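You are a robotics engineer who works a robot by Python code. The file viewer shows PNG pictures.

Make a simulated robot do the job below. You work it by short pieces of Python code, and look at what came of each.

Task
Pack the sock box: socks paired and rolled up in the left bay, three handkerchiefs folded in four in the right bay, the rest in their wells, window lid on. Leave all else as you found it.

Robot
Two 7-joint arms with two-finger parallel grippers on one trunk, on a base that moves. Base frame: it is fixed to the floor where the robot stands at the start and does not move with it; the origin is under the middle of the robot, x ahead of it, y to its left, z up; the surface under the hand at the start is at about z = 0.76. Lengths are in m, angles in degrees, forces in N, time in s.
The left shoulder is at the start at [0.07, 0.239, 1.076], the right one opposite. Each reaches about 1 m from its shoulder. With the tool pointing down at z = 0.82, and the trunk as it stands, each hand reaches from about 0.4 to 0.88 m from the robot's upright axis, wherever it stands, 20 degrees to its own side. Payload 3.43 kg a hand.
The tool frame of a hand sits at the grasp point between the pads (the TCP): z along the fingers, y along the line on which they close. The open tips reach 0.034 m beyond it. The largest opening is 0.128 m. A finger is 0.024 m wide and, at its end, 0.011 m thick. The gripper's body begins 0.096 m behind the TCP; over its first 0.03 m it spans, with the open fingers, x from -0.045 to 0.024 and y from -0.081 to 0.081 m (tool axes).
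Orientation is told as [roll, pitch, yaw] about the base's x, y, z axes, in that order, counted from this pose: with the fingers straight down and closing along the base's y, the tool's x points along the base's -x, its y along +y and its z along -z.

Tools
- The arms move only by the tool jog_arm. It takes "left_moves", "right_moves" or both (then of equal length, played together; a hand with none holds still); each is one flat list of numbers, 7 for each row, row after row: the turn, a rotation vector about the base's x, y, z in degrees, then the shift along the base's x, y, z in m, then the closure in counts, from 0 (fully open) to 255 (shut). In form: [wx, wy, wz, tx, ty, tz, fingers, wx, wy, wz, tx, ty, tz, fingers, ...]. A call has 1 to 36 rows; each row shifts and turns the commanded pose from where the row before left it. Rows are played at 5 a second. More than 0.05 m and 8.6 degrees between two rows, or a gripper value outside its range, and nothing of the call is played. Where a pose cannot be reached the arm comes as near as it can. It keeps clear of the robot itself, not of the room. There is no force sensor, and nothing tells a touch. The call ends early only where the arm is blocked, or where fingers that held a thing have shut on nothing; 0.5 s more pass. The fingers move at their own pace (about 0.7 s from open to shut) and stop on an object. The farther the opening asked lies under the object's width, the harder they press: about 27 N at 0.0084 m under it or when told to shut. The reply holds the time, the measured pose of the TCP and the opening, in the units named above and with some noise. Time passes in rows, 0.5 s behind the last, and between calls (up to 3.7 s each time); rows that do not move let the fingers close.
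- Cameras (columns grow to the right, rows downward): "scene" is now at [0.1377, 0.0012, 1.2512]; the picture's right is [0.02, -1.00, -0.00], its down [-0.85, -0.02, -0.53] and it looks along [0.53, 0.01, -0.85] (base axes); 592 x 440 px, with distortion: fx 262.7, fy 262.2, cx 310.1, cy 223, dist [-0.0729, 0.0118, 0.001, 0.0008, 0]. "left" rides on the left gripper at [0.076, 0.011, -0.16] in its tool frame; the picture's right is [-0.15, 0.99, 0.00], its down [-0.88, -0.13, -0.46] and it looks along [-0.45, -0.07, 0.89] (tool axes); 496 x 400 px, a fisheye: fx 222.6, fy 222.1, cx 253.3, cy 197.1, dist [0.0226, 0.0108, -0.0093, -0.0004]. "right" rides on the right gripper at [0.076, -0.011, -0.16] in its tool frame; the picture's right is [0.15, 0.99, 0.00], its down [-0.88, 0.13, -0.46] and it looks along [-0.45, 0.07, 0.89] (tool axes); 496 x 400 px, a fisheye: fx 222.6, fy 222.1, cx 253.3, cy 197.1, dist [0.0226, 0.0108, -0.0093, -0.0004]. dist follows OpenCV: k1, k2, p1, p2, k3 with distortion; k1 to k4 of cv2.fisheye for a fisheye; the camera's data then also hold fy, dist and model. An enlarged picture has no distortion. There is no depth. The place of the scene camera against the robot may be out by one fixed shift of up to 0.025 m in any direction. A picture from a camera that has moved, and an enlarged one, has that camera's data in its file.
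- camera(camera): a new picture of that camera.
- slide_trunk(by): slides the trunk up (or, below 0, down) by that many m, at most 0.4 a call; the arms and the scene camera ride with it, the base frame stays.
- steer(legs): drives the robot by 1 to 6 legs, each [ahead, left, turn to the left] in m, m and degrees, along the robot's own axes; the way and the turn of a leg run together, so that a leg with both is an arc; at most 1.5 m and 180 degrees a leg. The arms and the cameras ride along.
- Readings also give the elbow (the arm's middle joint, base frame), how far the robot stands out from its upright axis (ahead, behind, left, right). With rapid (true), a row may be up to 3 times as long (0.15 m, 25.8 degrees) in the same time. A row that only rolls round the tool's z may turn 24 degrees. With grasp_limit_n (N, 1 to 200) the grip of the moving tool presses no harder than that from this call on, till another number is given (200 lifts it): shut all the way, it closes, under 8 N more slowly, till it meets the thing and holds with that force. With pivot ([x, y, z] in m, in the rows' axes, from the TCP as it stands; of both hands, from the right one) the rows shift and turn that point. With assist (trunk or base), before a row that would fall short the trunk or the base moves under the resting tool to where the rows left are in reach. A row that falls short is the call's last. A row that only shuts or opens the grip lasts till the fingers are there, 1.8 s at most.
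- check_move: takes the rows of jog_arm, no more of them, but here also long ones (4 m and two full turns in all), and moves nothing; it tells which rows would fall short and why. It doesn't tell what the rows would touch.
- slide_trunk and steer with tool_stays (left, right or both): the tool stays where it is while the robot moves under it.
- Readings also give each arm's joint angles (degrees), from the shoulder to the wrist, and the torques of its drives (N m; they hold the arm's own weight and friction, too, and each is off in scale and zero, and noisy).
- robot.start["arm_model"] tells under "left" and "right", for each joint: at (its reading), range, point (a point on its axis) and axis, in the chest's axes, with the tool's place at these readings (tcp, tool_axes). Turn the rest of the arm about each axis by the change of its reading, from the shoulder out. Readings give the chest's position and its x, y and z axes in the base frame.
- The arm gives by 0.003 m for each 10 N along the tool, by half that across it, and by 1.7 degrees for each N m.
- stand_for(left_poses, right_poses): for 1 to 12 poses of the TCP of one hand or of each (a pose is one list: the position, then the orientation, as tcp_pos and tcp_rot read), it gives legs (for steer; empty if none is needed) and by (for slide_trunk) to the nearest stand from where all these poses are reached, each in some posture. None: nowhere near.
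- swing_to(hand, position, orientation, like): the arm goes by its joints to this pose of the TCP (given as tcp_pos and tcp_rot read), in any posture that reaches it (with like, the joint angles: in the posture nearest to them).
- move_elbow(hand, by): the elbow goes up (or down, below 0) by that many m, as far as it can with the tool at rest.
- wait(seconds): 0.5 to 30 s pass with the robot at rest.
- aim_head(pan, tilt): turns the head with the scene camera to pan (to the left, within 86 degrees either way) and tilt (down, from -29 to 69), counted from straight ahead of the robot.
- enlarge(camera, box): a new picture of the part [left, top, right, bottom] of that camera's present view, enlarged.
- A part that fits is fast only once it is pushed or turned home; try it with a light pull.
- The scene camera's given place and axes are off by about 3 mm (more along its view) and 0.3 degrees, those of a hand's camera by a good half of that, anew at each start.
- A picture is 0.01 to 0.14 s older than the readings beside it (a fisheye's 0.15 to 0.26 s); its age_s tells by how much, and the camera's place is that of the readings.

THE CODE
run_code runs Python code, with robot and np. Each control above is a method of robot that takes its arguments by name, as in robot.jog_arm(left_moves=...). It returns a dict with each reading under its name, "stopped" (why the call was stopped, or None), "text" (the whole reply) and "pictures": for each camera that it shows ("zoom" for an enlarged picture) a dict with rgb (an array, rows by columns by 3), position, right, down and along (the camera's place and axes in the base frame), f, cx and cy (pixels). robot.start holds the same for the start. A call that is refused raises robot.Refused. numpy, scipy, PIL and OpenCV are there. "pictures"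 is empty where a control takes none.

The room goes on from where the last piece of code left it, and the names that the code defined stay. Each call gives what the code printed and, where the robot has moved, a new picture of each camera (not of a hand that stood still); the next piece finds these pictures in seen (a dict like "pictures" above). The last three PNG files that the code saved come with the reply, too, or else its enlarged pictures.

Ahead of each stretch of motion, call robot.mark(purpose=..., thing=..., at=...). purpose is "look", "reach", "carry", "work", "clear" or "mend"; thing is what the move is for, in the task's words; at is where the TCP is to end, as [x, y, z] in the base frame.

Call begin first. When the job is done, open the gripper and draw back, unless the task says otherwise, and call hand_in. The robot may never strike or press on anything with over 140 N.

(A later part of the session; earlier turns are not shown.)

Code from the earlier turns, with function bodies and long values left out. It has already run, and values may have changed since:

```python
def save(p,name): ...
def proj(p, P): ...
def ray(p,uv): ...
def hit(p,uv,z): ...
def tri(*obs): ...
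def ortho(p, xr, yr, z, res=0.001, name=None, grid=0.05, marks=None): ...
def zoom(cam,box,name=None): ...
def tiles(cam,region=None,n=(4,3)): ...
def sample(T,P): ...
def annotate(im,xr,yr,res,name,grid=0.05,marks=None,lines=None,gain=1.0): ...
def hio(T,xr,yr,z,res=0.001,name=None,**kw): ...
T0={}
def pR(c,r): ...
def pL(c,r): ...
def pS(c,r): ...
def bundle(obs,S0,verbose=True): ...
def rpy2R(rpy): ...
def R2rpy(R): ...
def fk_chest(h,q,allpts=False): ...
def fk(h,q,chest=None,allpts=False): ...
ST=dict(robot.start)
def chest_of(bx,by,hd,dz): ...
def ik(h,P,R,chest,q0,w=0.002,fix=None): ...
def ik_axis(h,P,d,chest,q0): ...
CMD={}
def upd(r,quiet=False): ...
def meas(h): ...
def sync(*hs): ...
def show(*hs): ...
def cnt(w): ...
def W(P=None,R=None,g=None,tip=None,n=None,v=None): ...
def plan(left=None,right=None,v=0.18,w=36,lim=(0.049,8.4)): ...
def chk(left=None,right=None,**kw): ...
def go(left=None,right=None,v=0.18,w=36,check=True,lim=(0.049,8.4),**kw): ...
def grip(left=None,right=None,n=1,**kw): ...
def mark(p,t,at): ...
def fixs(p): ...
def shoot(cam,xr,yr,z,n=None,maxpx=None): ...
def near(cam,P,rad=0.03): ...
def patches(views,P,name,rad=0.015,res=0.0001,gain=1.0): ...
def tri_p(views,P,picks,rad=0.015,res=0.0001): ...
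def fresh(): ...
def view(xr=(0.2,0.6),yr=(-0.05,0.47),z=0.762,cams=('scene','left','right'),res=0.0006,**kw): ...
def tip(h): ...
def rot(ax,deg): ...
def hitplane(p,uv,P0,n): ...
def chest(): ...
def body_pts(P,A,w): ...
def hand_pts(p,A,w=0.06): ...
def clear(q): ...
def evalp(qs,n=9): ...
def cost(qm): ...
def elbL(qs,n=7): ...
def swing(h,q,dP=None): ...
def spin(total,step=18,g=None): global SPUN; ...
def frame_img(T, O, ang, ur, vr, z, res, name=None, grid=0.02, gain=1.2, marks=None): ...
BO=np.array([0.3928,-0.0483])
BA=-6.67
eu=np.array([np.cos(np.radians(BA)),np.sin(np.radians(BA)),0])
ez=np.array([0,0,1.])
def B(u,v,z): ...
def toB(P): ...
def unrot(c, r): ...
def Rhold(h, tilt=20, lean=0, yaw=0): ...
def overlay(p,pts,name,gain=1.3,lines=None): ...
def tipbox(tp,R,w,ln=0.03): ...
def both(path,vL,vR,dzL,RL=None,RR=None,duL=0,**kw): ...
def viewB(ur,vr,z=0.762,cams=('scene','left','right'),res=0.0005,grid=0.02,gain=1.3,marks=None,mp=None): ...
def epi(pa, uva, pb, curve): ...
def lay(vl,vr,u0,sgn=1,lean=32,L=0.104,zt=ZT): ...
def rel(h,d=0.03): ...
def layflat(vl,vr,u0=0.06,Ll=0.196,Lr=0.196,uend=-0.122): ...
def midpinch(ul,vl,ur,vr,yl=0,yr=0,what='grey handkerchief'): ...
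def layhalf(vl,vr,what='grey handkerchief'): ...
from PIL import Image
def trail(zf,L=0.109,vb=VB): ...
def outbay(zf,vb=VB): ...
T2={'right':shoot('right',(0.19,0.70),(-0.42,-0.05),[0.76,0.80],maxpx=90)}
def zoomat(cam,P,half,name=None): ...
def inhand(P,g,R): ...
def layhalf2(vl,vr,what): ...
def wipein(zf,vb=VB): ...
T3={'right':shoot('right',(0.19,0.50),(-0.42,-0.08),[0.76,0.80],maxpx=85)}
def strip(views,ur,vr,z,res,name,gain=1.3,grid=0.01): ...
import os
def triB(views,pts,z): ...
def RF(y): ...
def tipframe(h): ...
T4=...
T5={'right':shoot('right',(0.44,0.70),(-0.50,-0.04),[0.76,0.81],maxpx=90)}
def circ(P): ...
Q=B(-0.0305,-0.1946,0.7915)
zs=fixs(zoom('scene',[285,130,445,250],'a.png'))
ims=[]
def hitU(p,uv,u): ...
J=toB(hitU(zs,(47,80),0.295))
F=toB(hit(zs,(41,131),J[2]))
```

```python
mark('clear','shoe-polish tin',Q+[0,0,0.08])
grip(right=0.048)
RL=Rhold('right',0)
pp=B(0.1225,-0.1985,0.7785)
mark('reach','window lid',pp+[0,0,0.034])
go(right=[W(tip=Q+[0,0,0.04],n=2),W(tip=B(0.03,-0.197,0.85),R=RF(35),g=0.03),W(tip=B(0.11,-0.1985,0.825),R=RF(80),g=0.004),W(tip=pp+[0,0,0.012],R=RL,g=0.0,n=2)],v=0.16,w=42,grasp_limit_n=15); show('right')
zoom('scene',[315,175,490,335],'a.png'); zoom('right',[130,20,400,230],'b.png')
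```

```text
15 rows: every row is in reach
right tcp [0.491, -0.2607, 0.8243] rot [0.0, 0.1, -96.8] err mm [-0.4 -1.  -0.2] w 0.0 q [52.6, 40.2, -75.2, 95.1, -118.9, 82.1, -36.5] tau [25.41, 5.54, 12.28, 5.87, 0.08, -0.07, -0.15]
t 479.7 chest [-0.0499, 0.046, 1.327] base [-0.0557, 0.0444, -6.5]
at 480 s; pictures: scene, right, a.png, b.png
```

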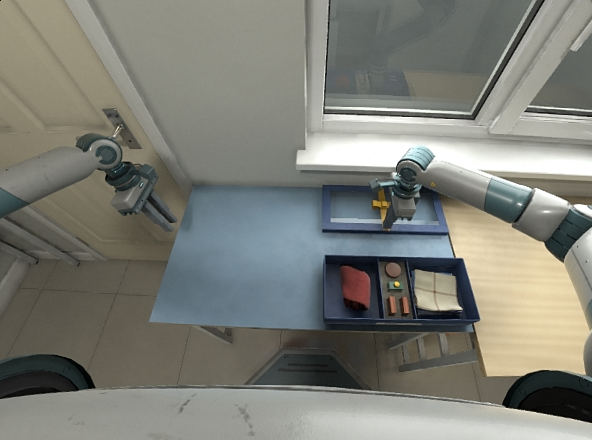

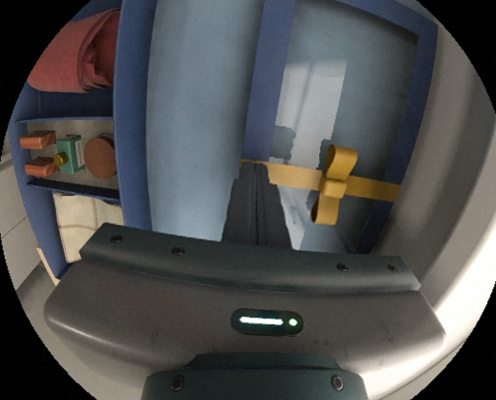

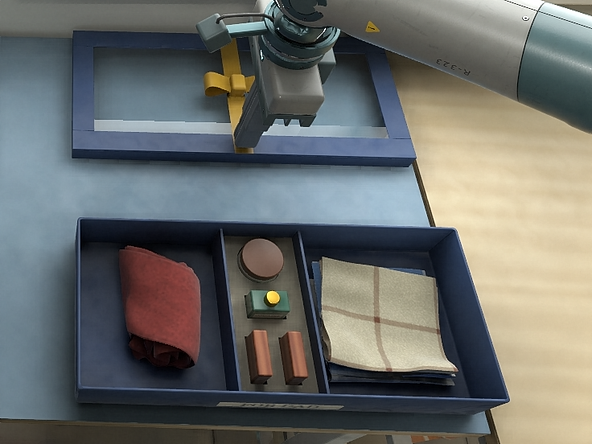

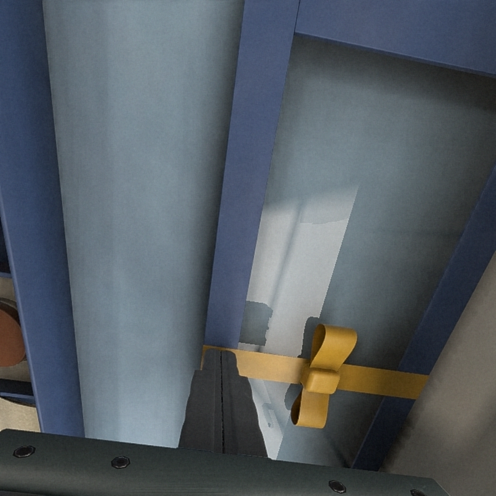

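```python
go(right=[W(tip=pp,n=2)],v=0.05); show('right')
mark('work','window lid (slide out from under the sill)',B(0.0525,-0.1985,0.8125))
go(right=[W(tip=B(0.0525,-0.1985,0.7785))],v=0.08); show('right')
mark('reach','window lid (knot)',B(0.131,-0.1985,0.817))
go(right=[W(tip=B(0.055,-0.1985,0.795),n=2),W(tip=B(0.085,-0.1985,0.82),g=0.025,n=2),W(tip=B(0.13,-0.1985,0.811),g=0.044,n=3)]); show('right')
T6=viewB((0.0,0.26),(-0.44,0.04),z=0.78,cams=('scene','right'),res=0.0005)
zr=zoom('right',[195,105,315,225],'c.png')
```

```text
2 rows: every row is in reach
right tcp [0.4907, -0.2607, 0.8163] rot [0.1, 0.0, -96.9] err mm [-0.7 -1.   3.8] w 0.0 q [52.1, 39.9, -75.4, 94.1, -119.4, 81.3, -36.8] tau [20.96, 4.77, 8.85, 4.2, 0.11, -0.81, -0.21]
t 480.5 chest [-0.051, 0.0464, 1.3273] base [-0.0557, 0.0443, -6.5]
5 rows: every row is in reach
right tcp [0.4227, -0.2521, 0.8163] rot [0.4, 0.1, -96.9] err mm [ 0.8 -0.5  3.8] w 0.0 q [48.1, 44.9, -76.4, 107.1, -123.1, 82.1, -28.6] tau [16.09, 6.46, 6.85, 4.74, 0.58, 0.32, -0.17]
t 482.1 chest [-0.0504, 0.0464, 1.327] base [-0.0557, 0.0444, -6.5]
7 rows: every row is in reach
right tcp [0.4985, -0.2612, 0.845] rot [-0.3, 0.0, -96.9] err mm [-0.4 -0.6 -0. ] w 0.0444 q [54.3, 40.3, -74.3, 95.6, -117.3, 84.3, -36.6] tau [27.03, 5.35, 12.64, 5.45, 0.07, -0.16, -0.17]
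t 484.0 chest [-0.0496, 0.0461, 1.327] base [-0.0557, 0.0444, -6.5]
at 484 s; pictures: scene, right, a.png, b.png, c.png
```

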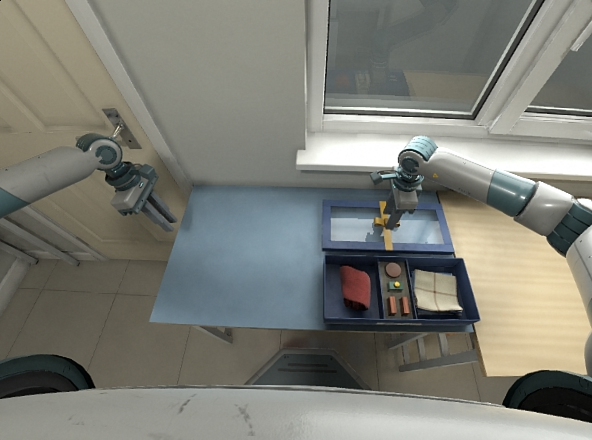

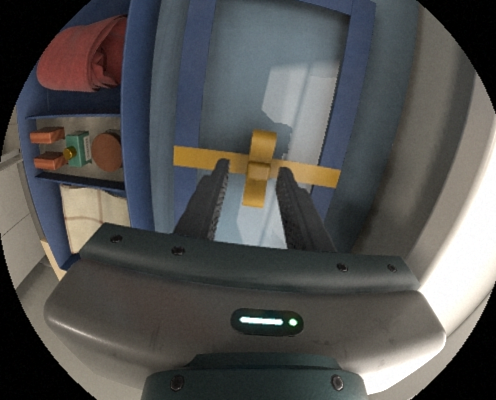

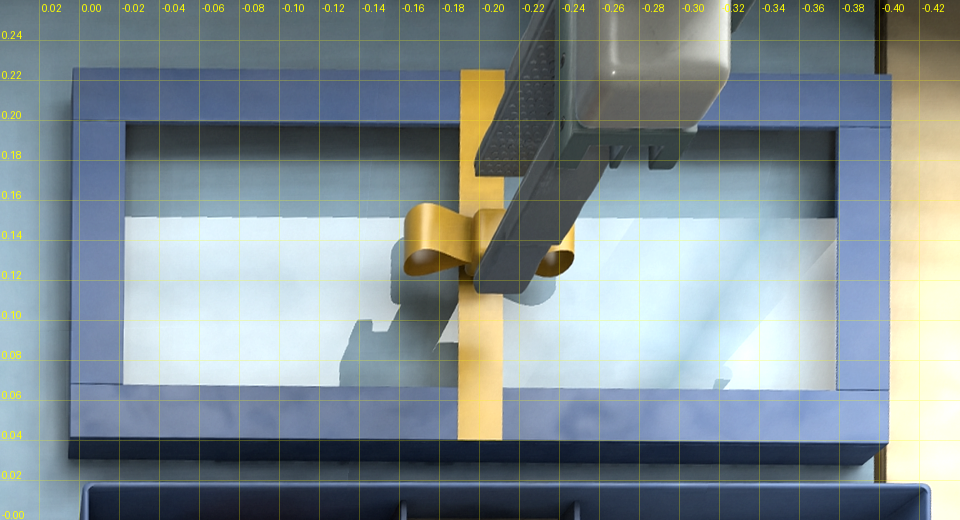

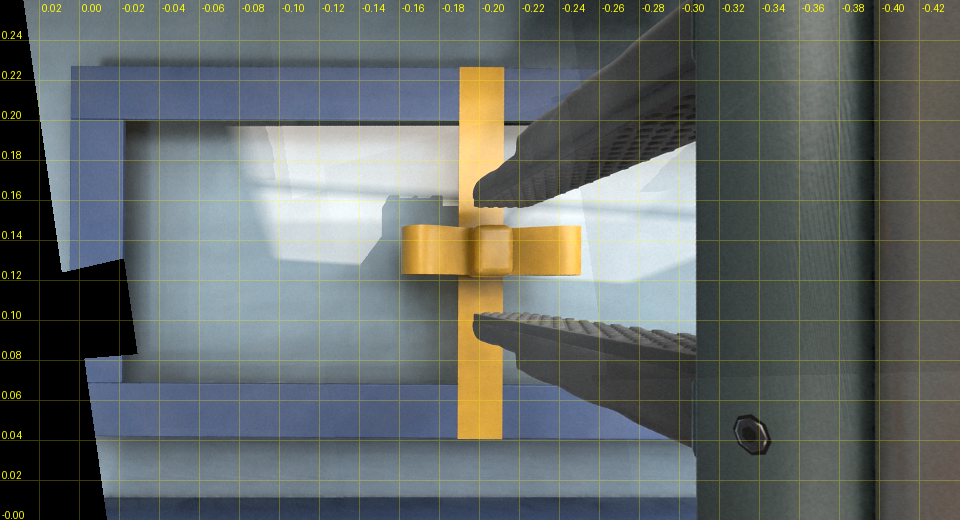

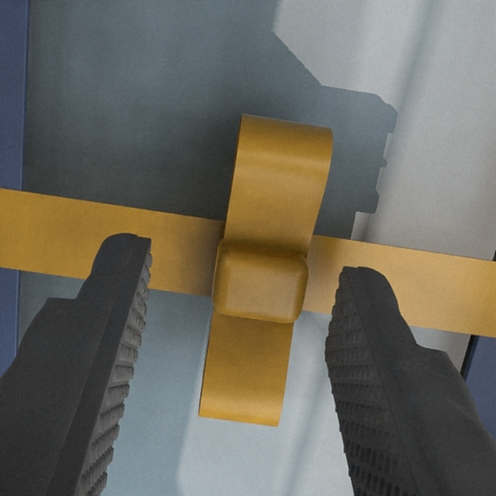

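```python
Tn=shoot('scene',(0.16,0.42),(-0.46,0.0),[0.82],maxpx=70)
rows=[]
for T in (T2['right'],T3['right'],T0['right'],Tn):
    ims=[]
    for (u,v) in [(0,0),(0,-0.398),(-0.175,0),(-0.175,-0.398)]:
        im=frame_img(T,BO,BA,(u-0.0125,u+0.0125),(v-0.0125,v+0.0125),0.8195,0.0001)
        im=np.ascontiguousarray(np.clip(im[:250,:250]*1.8,0,255).astype(np.uint8))
        for d in range(0,250,5): im[125,d]=(255,255,0); im[d,125]=(255,255,0)
        ims.append(im)
    rows.append(np.concatenate(ims,1))
Image.fromarray(np.concatenate(rows,0)).save('a.png')
```

```text
at 484 s; pictures: a.png
```

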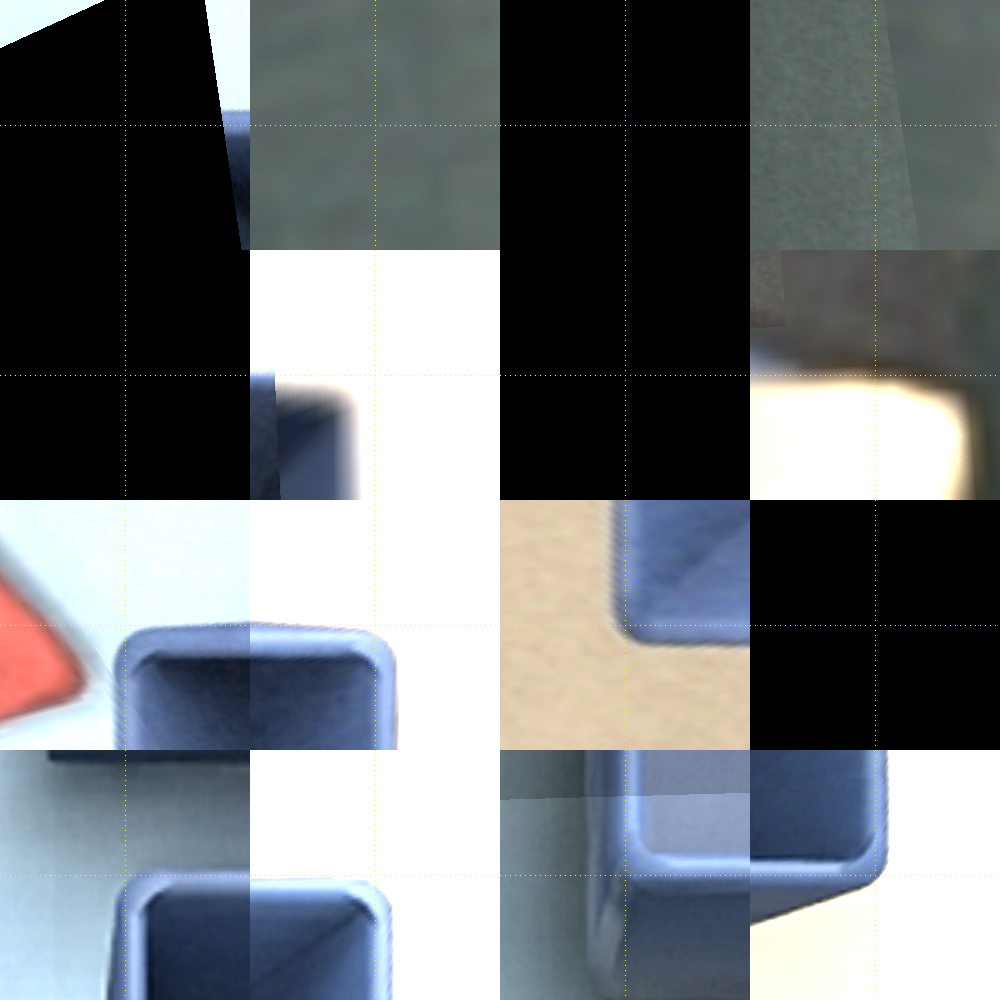

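```python
gk=B(0.134,-0.1992,0.785); RK=rot(ez,-0.4)@RL
go(right=[W(tip=gk,R=RK,g=0.036,n=3)],v=0.08)
grip(right=0,grasp_limit_n=18); show('right')
assert 0.018<ST['right_gripper_width']<0.028
cb=B(-0.0868,-0.198,0.8255)
mark('carry','window lid',cb+[0,0,0.034])
go(right=[W(tip=gk+[0,0,0.03],v=0.08),W(tip=B(0.12,-0.199,0.868))],v=0.12); show('right')
zoom('scene',[305,170,495,335],'a.png')
```

```text
3 rows: every row is in reach
right tcp [0.5016, -0.2626, 0.8192] rot [-0.2, 0.3, -96.9] err mm [-1.2 -0.9  0.2] w 0.0236 q [52.8, 39.3, -74.9, 92.3, -118.4, 81.4, -38.3] tau [26.7, 5.3, 12.62, 5.52, 0.12, -0.01, -0.15]
t 486.4 chest [-0.0496, 0.046, 1.3269] base [-0.0557, 0.0444, -6.5]
5 rows: every row is in reach
right tcp [0.4884, -0.2613, 0.9024] rot [-0.2, 0.3, -96.9] err mm [-0.5 -1.4  0.4] w 0.0236 q [57.6, 42.9, -72.5, 102.5, -113.6, 89.3, -33.5] tau [27.4, 5.44, 13.7, 5.22, 0.18, 0.07, -0.17]
t 487.9 chest [-0.0498, 0.0459, 1.3269] base [-0.0557, 0.0444, -6.5]
at 488 s; pictures: scene, right, a.png
```

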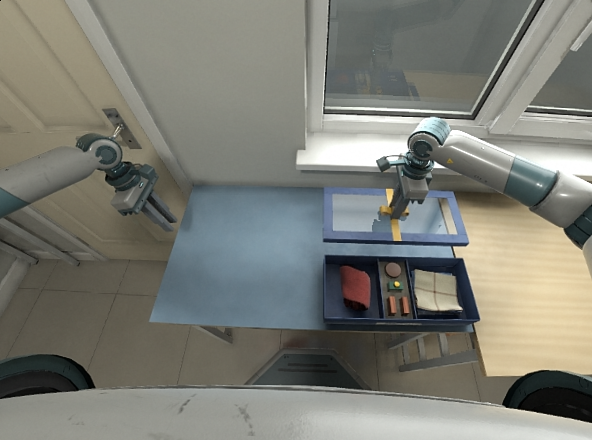

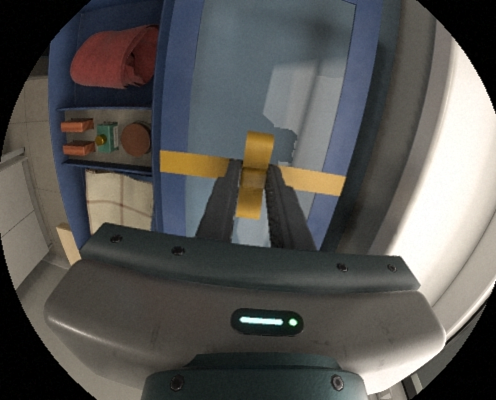

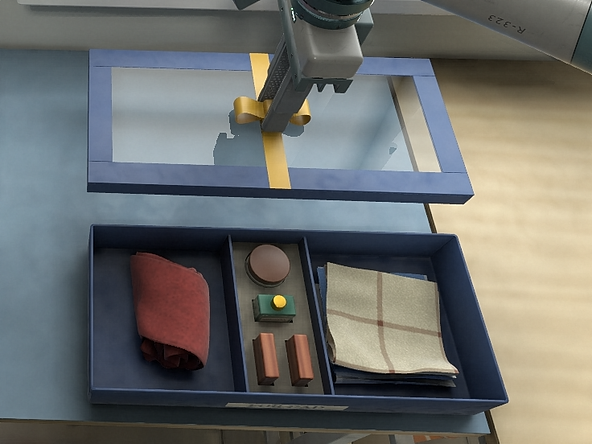

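```python
zs=fixs(zoom('scene',[305,170,495,335]))
print([np.round(toB(hit(zs,uv,0.8654))*1000,1) for uv in [(89,50),(430,59),(87,183),(474,194)]])
go(right=[W(tip=B(-0.06,-0.1982,0.868),R=rot(ez,-0.1)@RL),W(tip=cb+[0,0,0.026],n=3)],v=0.14); show('right')
Tn=shoot('scene',(0.16,0.42),(-0.47,0.0),[0.82,0.85],maxpx=70)
def cornerpatch(T,z,name,pts=[(0,0),(0,-0.399),(-0.176,0),(-0.176,-0.399)],h=0.025,res=0.000125,gain=1.6):
    ims=[]; n=int(round(2*h/res))
    for (u,v) in pts:
        im=frame_img(T,BO,BA,(u-h,u+h),(v-h,v+h),z,res)
        im=np.ascontiguousarray(np.clip(im[:n,:n]*gain,0,255).astype(np.uint8))
        for d in range(0,n,8): im[n//2,d]=(255,255,0); im[d,n//2]=(255,255,0)
        ims.append(im)
    Image.fromarray(np.concatenate([np.concatenate(ims[:2],1),np.concatenate(ims[2:],1)],0)).save(name)
cornerpatch(Tn,0.8485,'a.png'); cornerpatch(Tn,0.826,'b.png')
zoom('scene',[305,225,495,345],'c.png')
```

```text
[array([209.3,   4.3, 865.4]), array([ 207.5, -404.7,  865.4]), array([ 26.2,   6.5, 865.4]), array([  24.8, -402. ,  865.4])]
10 rows: every row is in reach
right tcp [0.2829, -0.236, 0.8858] rot [-0.3, 0.3, -96.9] err mm [-0.7 -1.1  0.3] w 0.0236 q [45.3, 54.3, -77.5, 135.9, -125.0, 90.5, -11.1] tau [16.35, 7.46, 9.78, 7.06, 0.06, -0.07, -0.16]
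t 490.4 chest [-0.0506, 0.0458, 1.3262] base [-0.0557, 0.0444, -6.5]
at 490 s; pictures: scene, right, a.png, b.png, c.png
```

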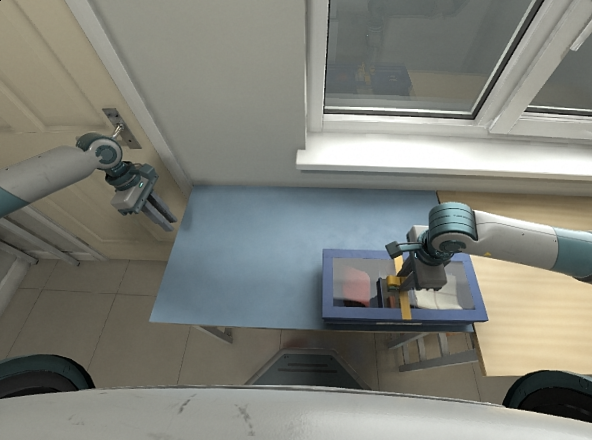

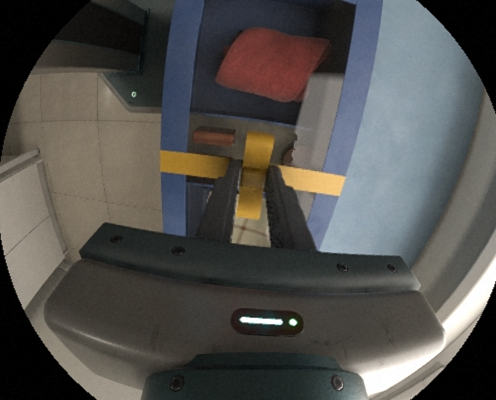

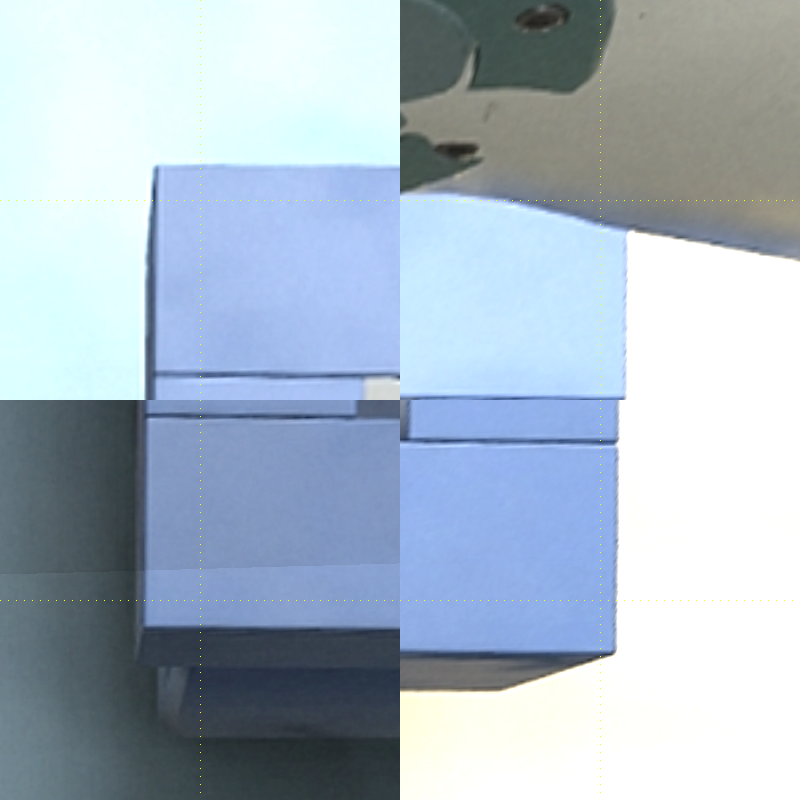

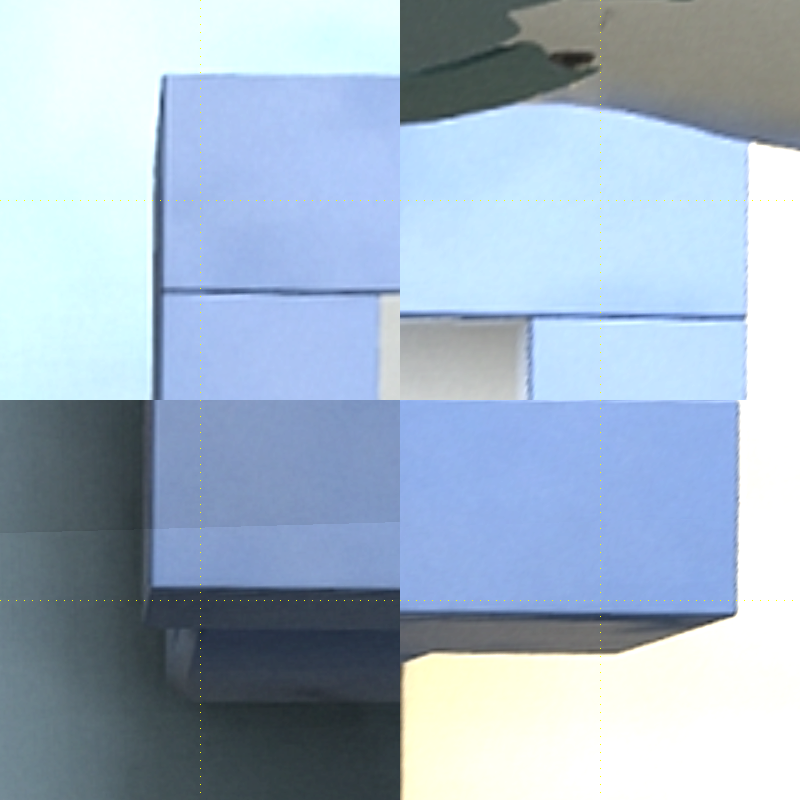

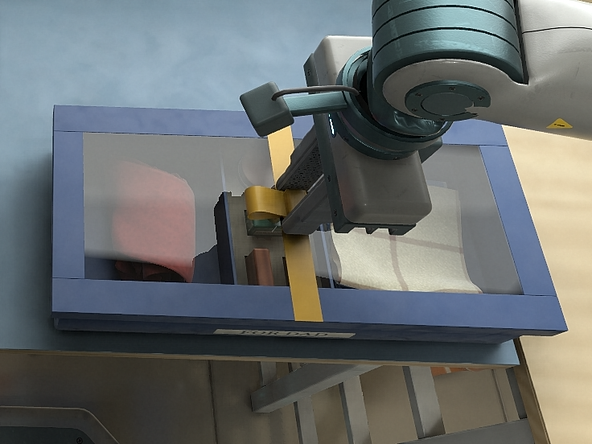

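```python
cb=B(-0.0858,-0.1997,0.8255); RC=rot(ez,0.25)@RL
go(right=[W(tip=cb+[0,0,0.023],R=RC,n=2),W(tip=cb+[0,0,0.013],n=3)],v=0.04); show('right')
e=ST['right_tcp_pos'][2]-CMD['right'][0][2]
if e<0.0015:
    go(right=[W(tip=cb,n=3)],v=0.04); show('right')
zoom('scene',[305,235,495,345],'a.png')
Tn=shoot('scene',(0.16,0.42),(-0.47,0.0),[0.80,0.83],maxpx=70)
cornerpatch(Tn,0.8225,'b.png')
```

```text
5 rows: every row is in reach
right tcp [0.2834, -0.238, 0.8725] rot [-0.4, 0.3, -96.4] err mm [-1.  -1.3  0. ] w 0.0236 q [44.2, 54.2, -78.1, 134.4, -126.4, 89.1, -12.6] tau [16.15, 8.05, 9.7, 6.63, 0.07, -0.2, -0.24]
t 491.8 chest [-0.0505, 0.0458, 1.3262] base [-0.0557, 0.0444, -6.5]
3 rows: every row is in reach
right tcp [0.2836, -0.2376, 0.8613] rot [-0.2, 0.3, -96.4] err mm [-0.8 -0.9  1.8] w 0.0236 q [43.2, 53.9, -78.6, 133.2, -127.9, 88.0, -13.1] tau [14.66, 7.53, 8.77, 6.26, 0.1, -0.42, -0.26]
t 492.7 chest [-0.0507, 0.0458, 1.3263] base [-0.0557, 0.0444, -6.5]
at 493 s; pictures: scene, right, a.png, b.png
```

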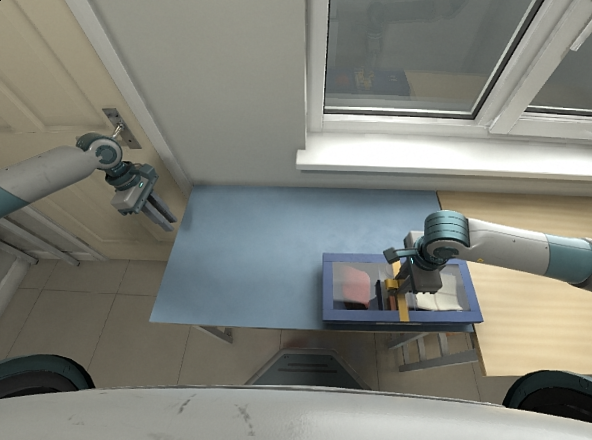

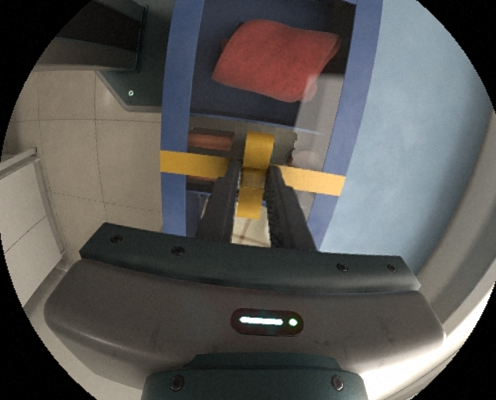

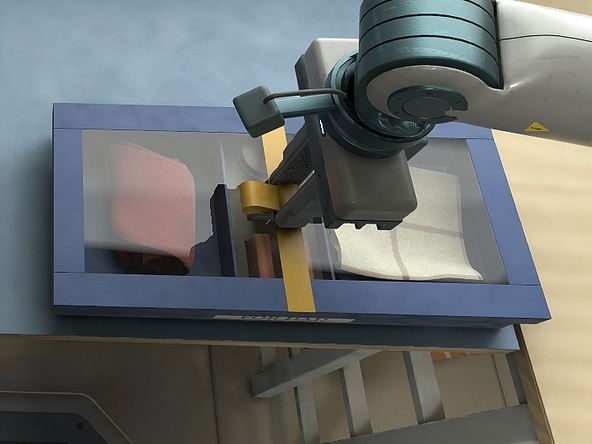

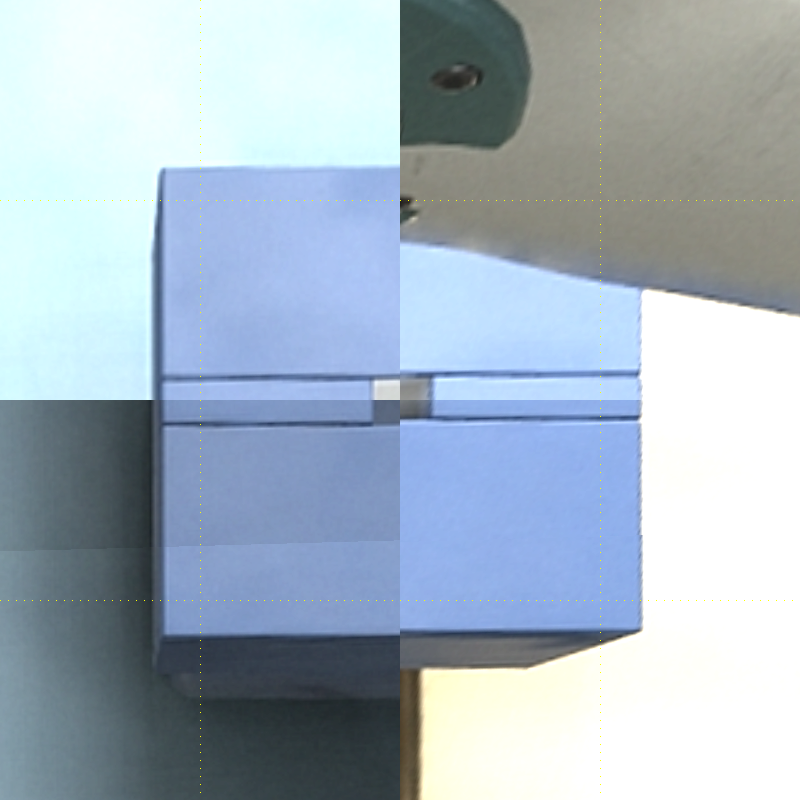

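```python
mark('work','window lid (press home)',cb+[0,0,0.031])
go(right=[W(tip=cb-[0,0,0.0035],n=3)],v=0.02); show('right')
Tn=shoot('scene',(0.16,0.42),(-0.47,0.0),[0.80,0.83],maxpx=70)
cornerpatch(Tn,0.8225,'b.png')
```

```text
3 rows: every row is in reach
right tcp [0.2836, -0.2374, 0.8607] rot [-0.2, 0.3, -96.4] err mm [-0.8 -0.7  4.7] w 0.0236 q [43.2, 53.9, -78.6, 133.0, -127.9, 87.9, -13.2] tau [12.86, 7.65, 7.16, 4.67, -0.06, -0.71, -0.24]
t 493.6 chest [-0.0514, 0.0461, 1.3263] base [-0.0557, 0.0443, -6.5]
at 494 s; pictures: scene, b.png
```

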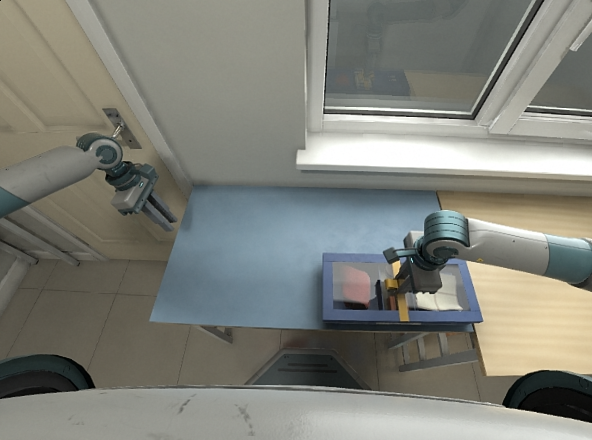

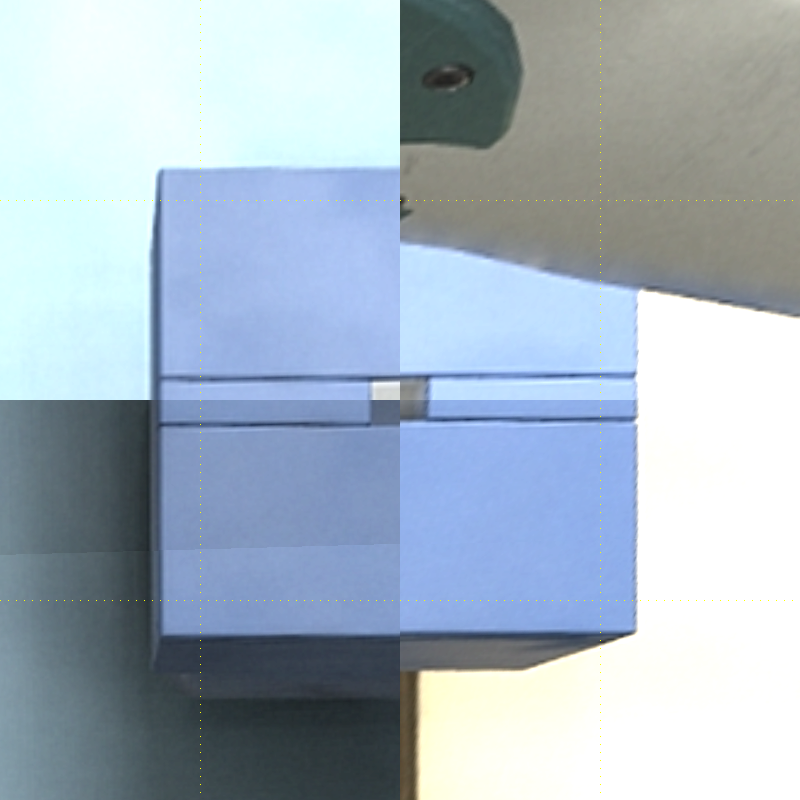

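```python
def patch(T,u,v,z,hu,hv,res=0.0001,gain=1.5):
    im=frame_img(T,BO,BA,(u-hu,u+hu),(v-hv,v+hv),z,res)
    return np.clip(im[:int(round(2*hu/res)),:int(round(2*hv/res))]*gain,0,255).astype(np.uint8)
a=patch(T4['scene'],-0.18,-0.38,0.8195,0.02,0.03)
b=patch(T6['scene'],0.035,-0.39,0.78,0.02,0.03)
c=patch(T4['scene'],-0.18,0.0,0.8195,0.02,0.03)
d=patch(T6['scene'],0.035,0.0,0.78,0.02,0.03)
Image.fromarray(np.concatenate([np.concatenate([c,a],1),np.concatenate([d,b],1)],0)).save('a.png')
print(np.round(toB(T4['scene'][0]['position']),4),np.round(toB(T6['scene'][0]['position']),4))
```

```text
[-0.322  0.034  1.496] [-0.321  0.035  1.497]
at 494 s; pictures: a.png
```

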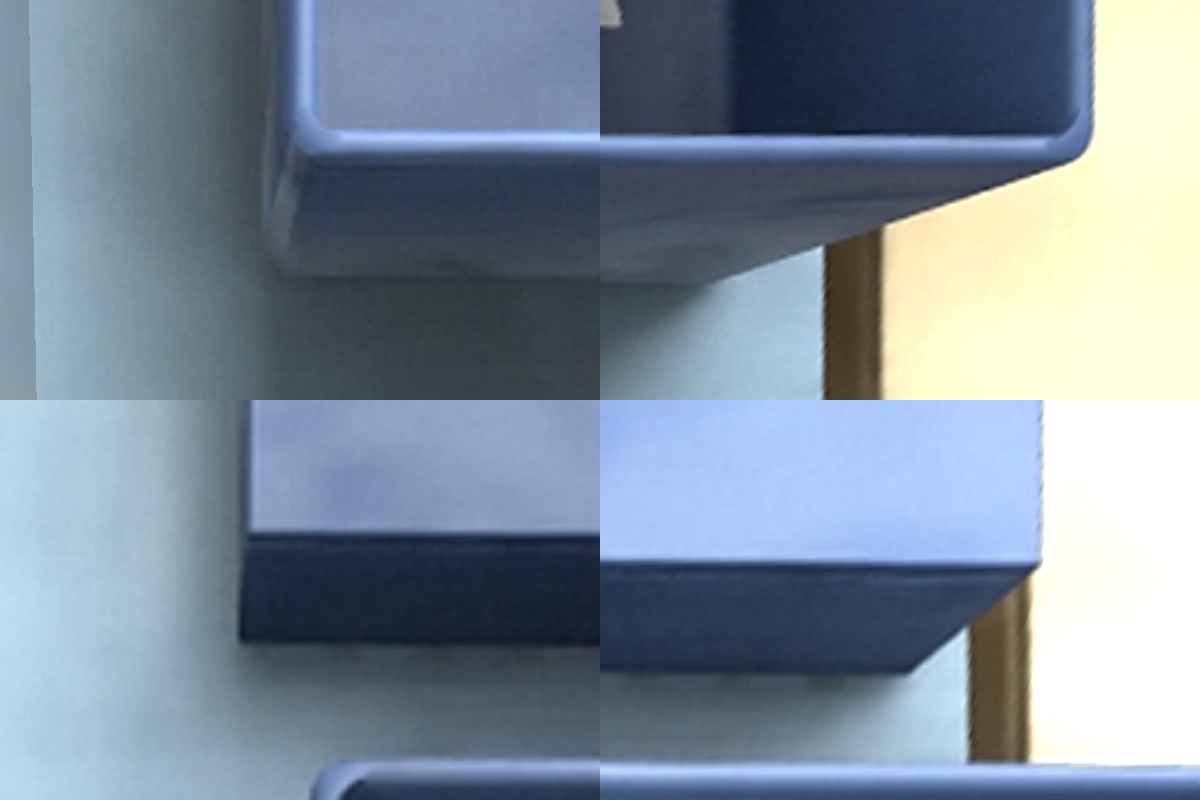

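```python
endp=B(-0.02,-0.36,0.96)
mark('clear','window lid',endp+[0,0,0.034])
go(right=[W(tip=cb+[0,0,0.002],n=1),W(g=0.045,n=2),W(tip=cb+[0.003,0,0.05],g=0.06,n=2),W(tip=endp,g=0.09)],left=[W(),W(g=0.04),W(g=0.06),W(g=0.09)],v=0.16,grasp_limit_n=200); show()
zoom('scene',[305,235,495,345],'a.png')
Tn=shoot('scene',(0.16,0.42),(-0.47,0.0),[0.80,0.83],maxpx=70)
cornerpatch(Tn,0.8225,'b.png')
zoom('right',[120,0,330,200],'c.png')
```

```text
12 rows: every row is in reach
left tcp [0.5073, 0.3897, 0.8942] rot [5.6, 11.7, 84.2] err mm [0.1 1.3 1.1] w 0.09 q [53.4, 63.8, -71.3, 98.6, 85.5, -76.2, 121.1] tau [18.01, 8.13, 8.21, 1.91, 0.38, 0.16, -0.14]
right tcp [0.3298, -0.4045, 0.9941] rot [-0.1, 0.2, -96.3] err mm [-1.3 -1.   0.1] w 0.0898 q [55.6, 75.0, -67.0, 127.2, -103.0, 86.6, -39.3] tau [14.71, 8.72, 12.61, 3.57, 0.08, 0.07, -0.16]
t 497.8 chest [-0.0508, 0.0452, 1.3258] base [-0.0557, 0.0444, -6.5]
at 498 s; pictures: scene, right, left, a.png, b.png, c.png
```

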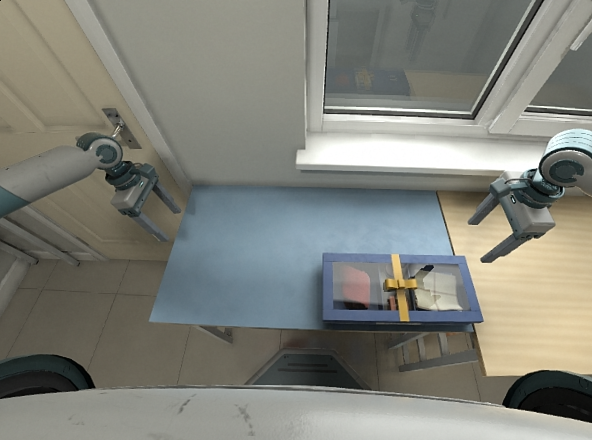

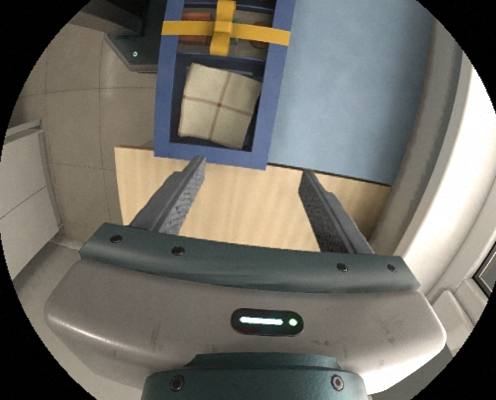

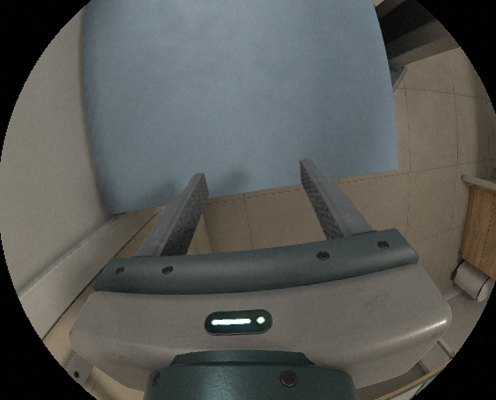

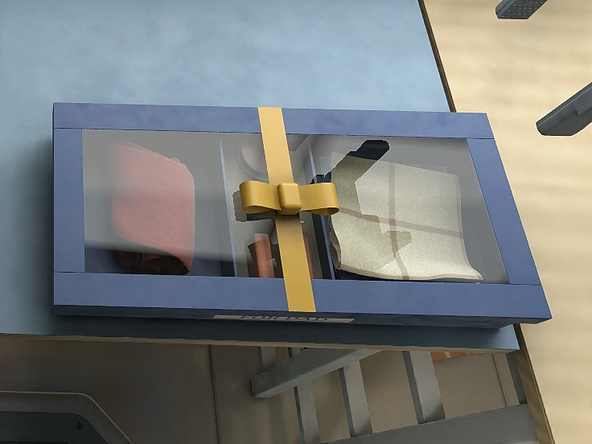

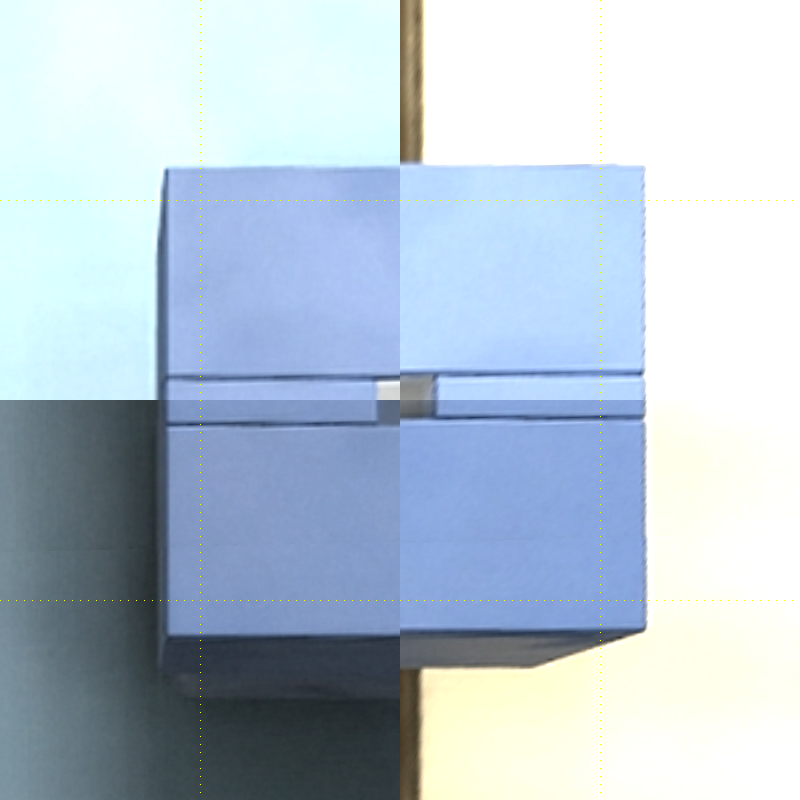

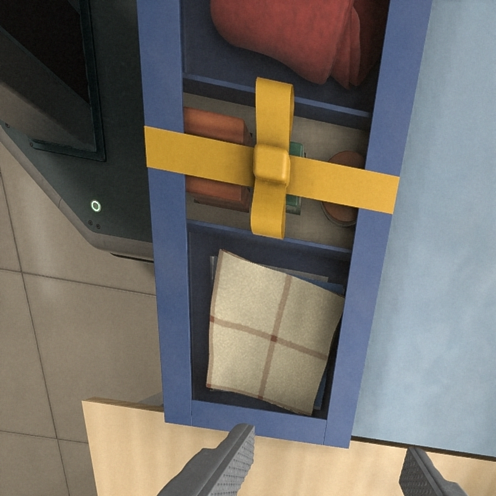

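Request:
hand_in()

```text
Handed in.
```

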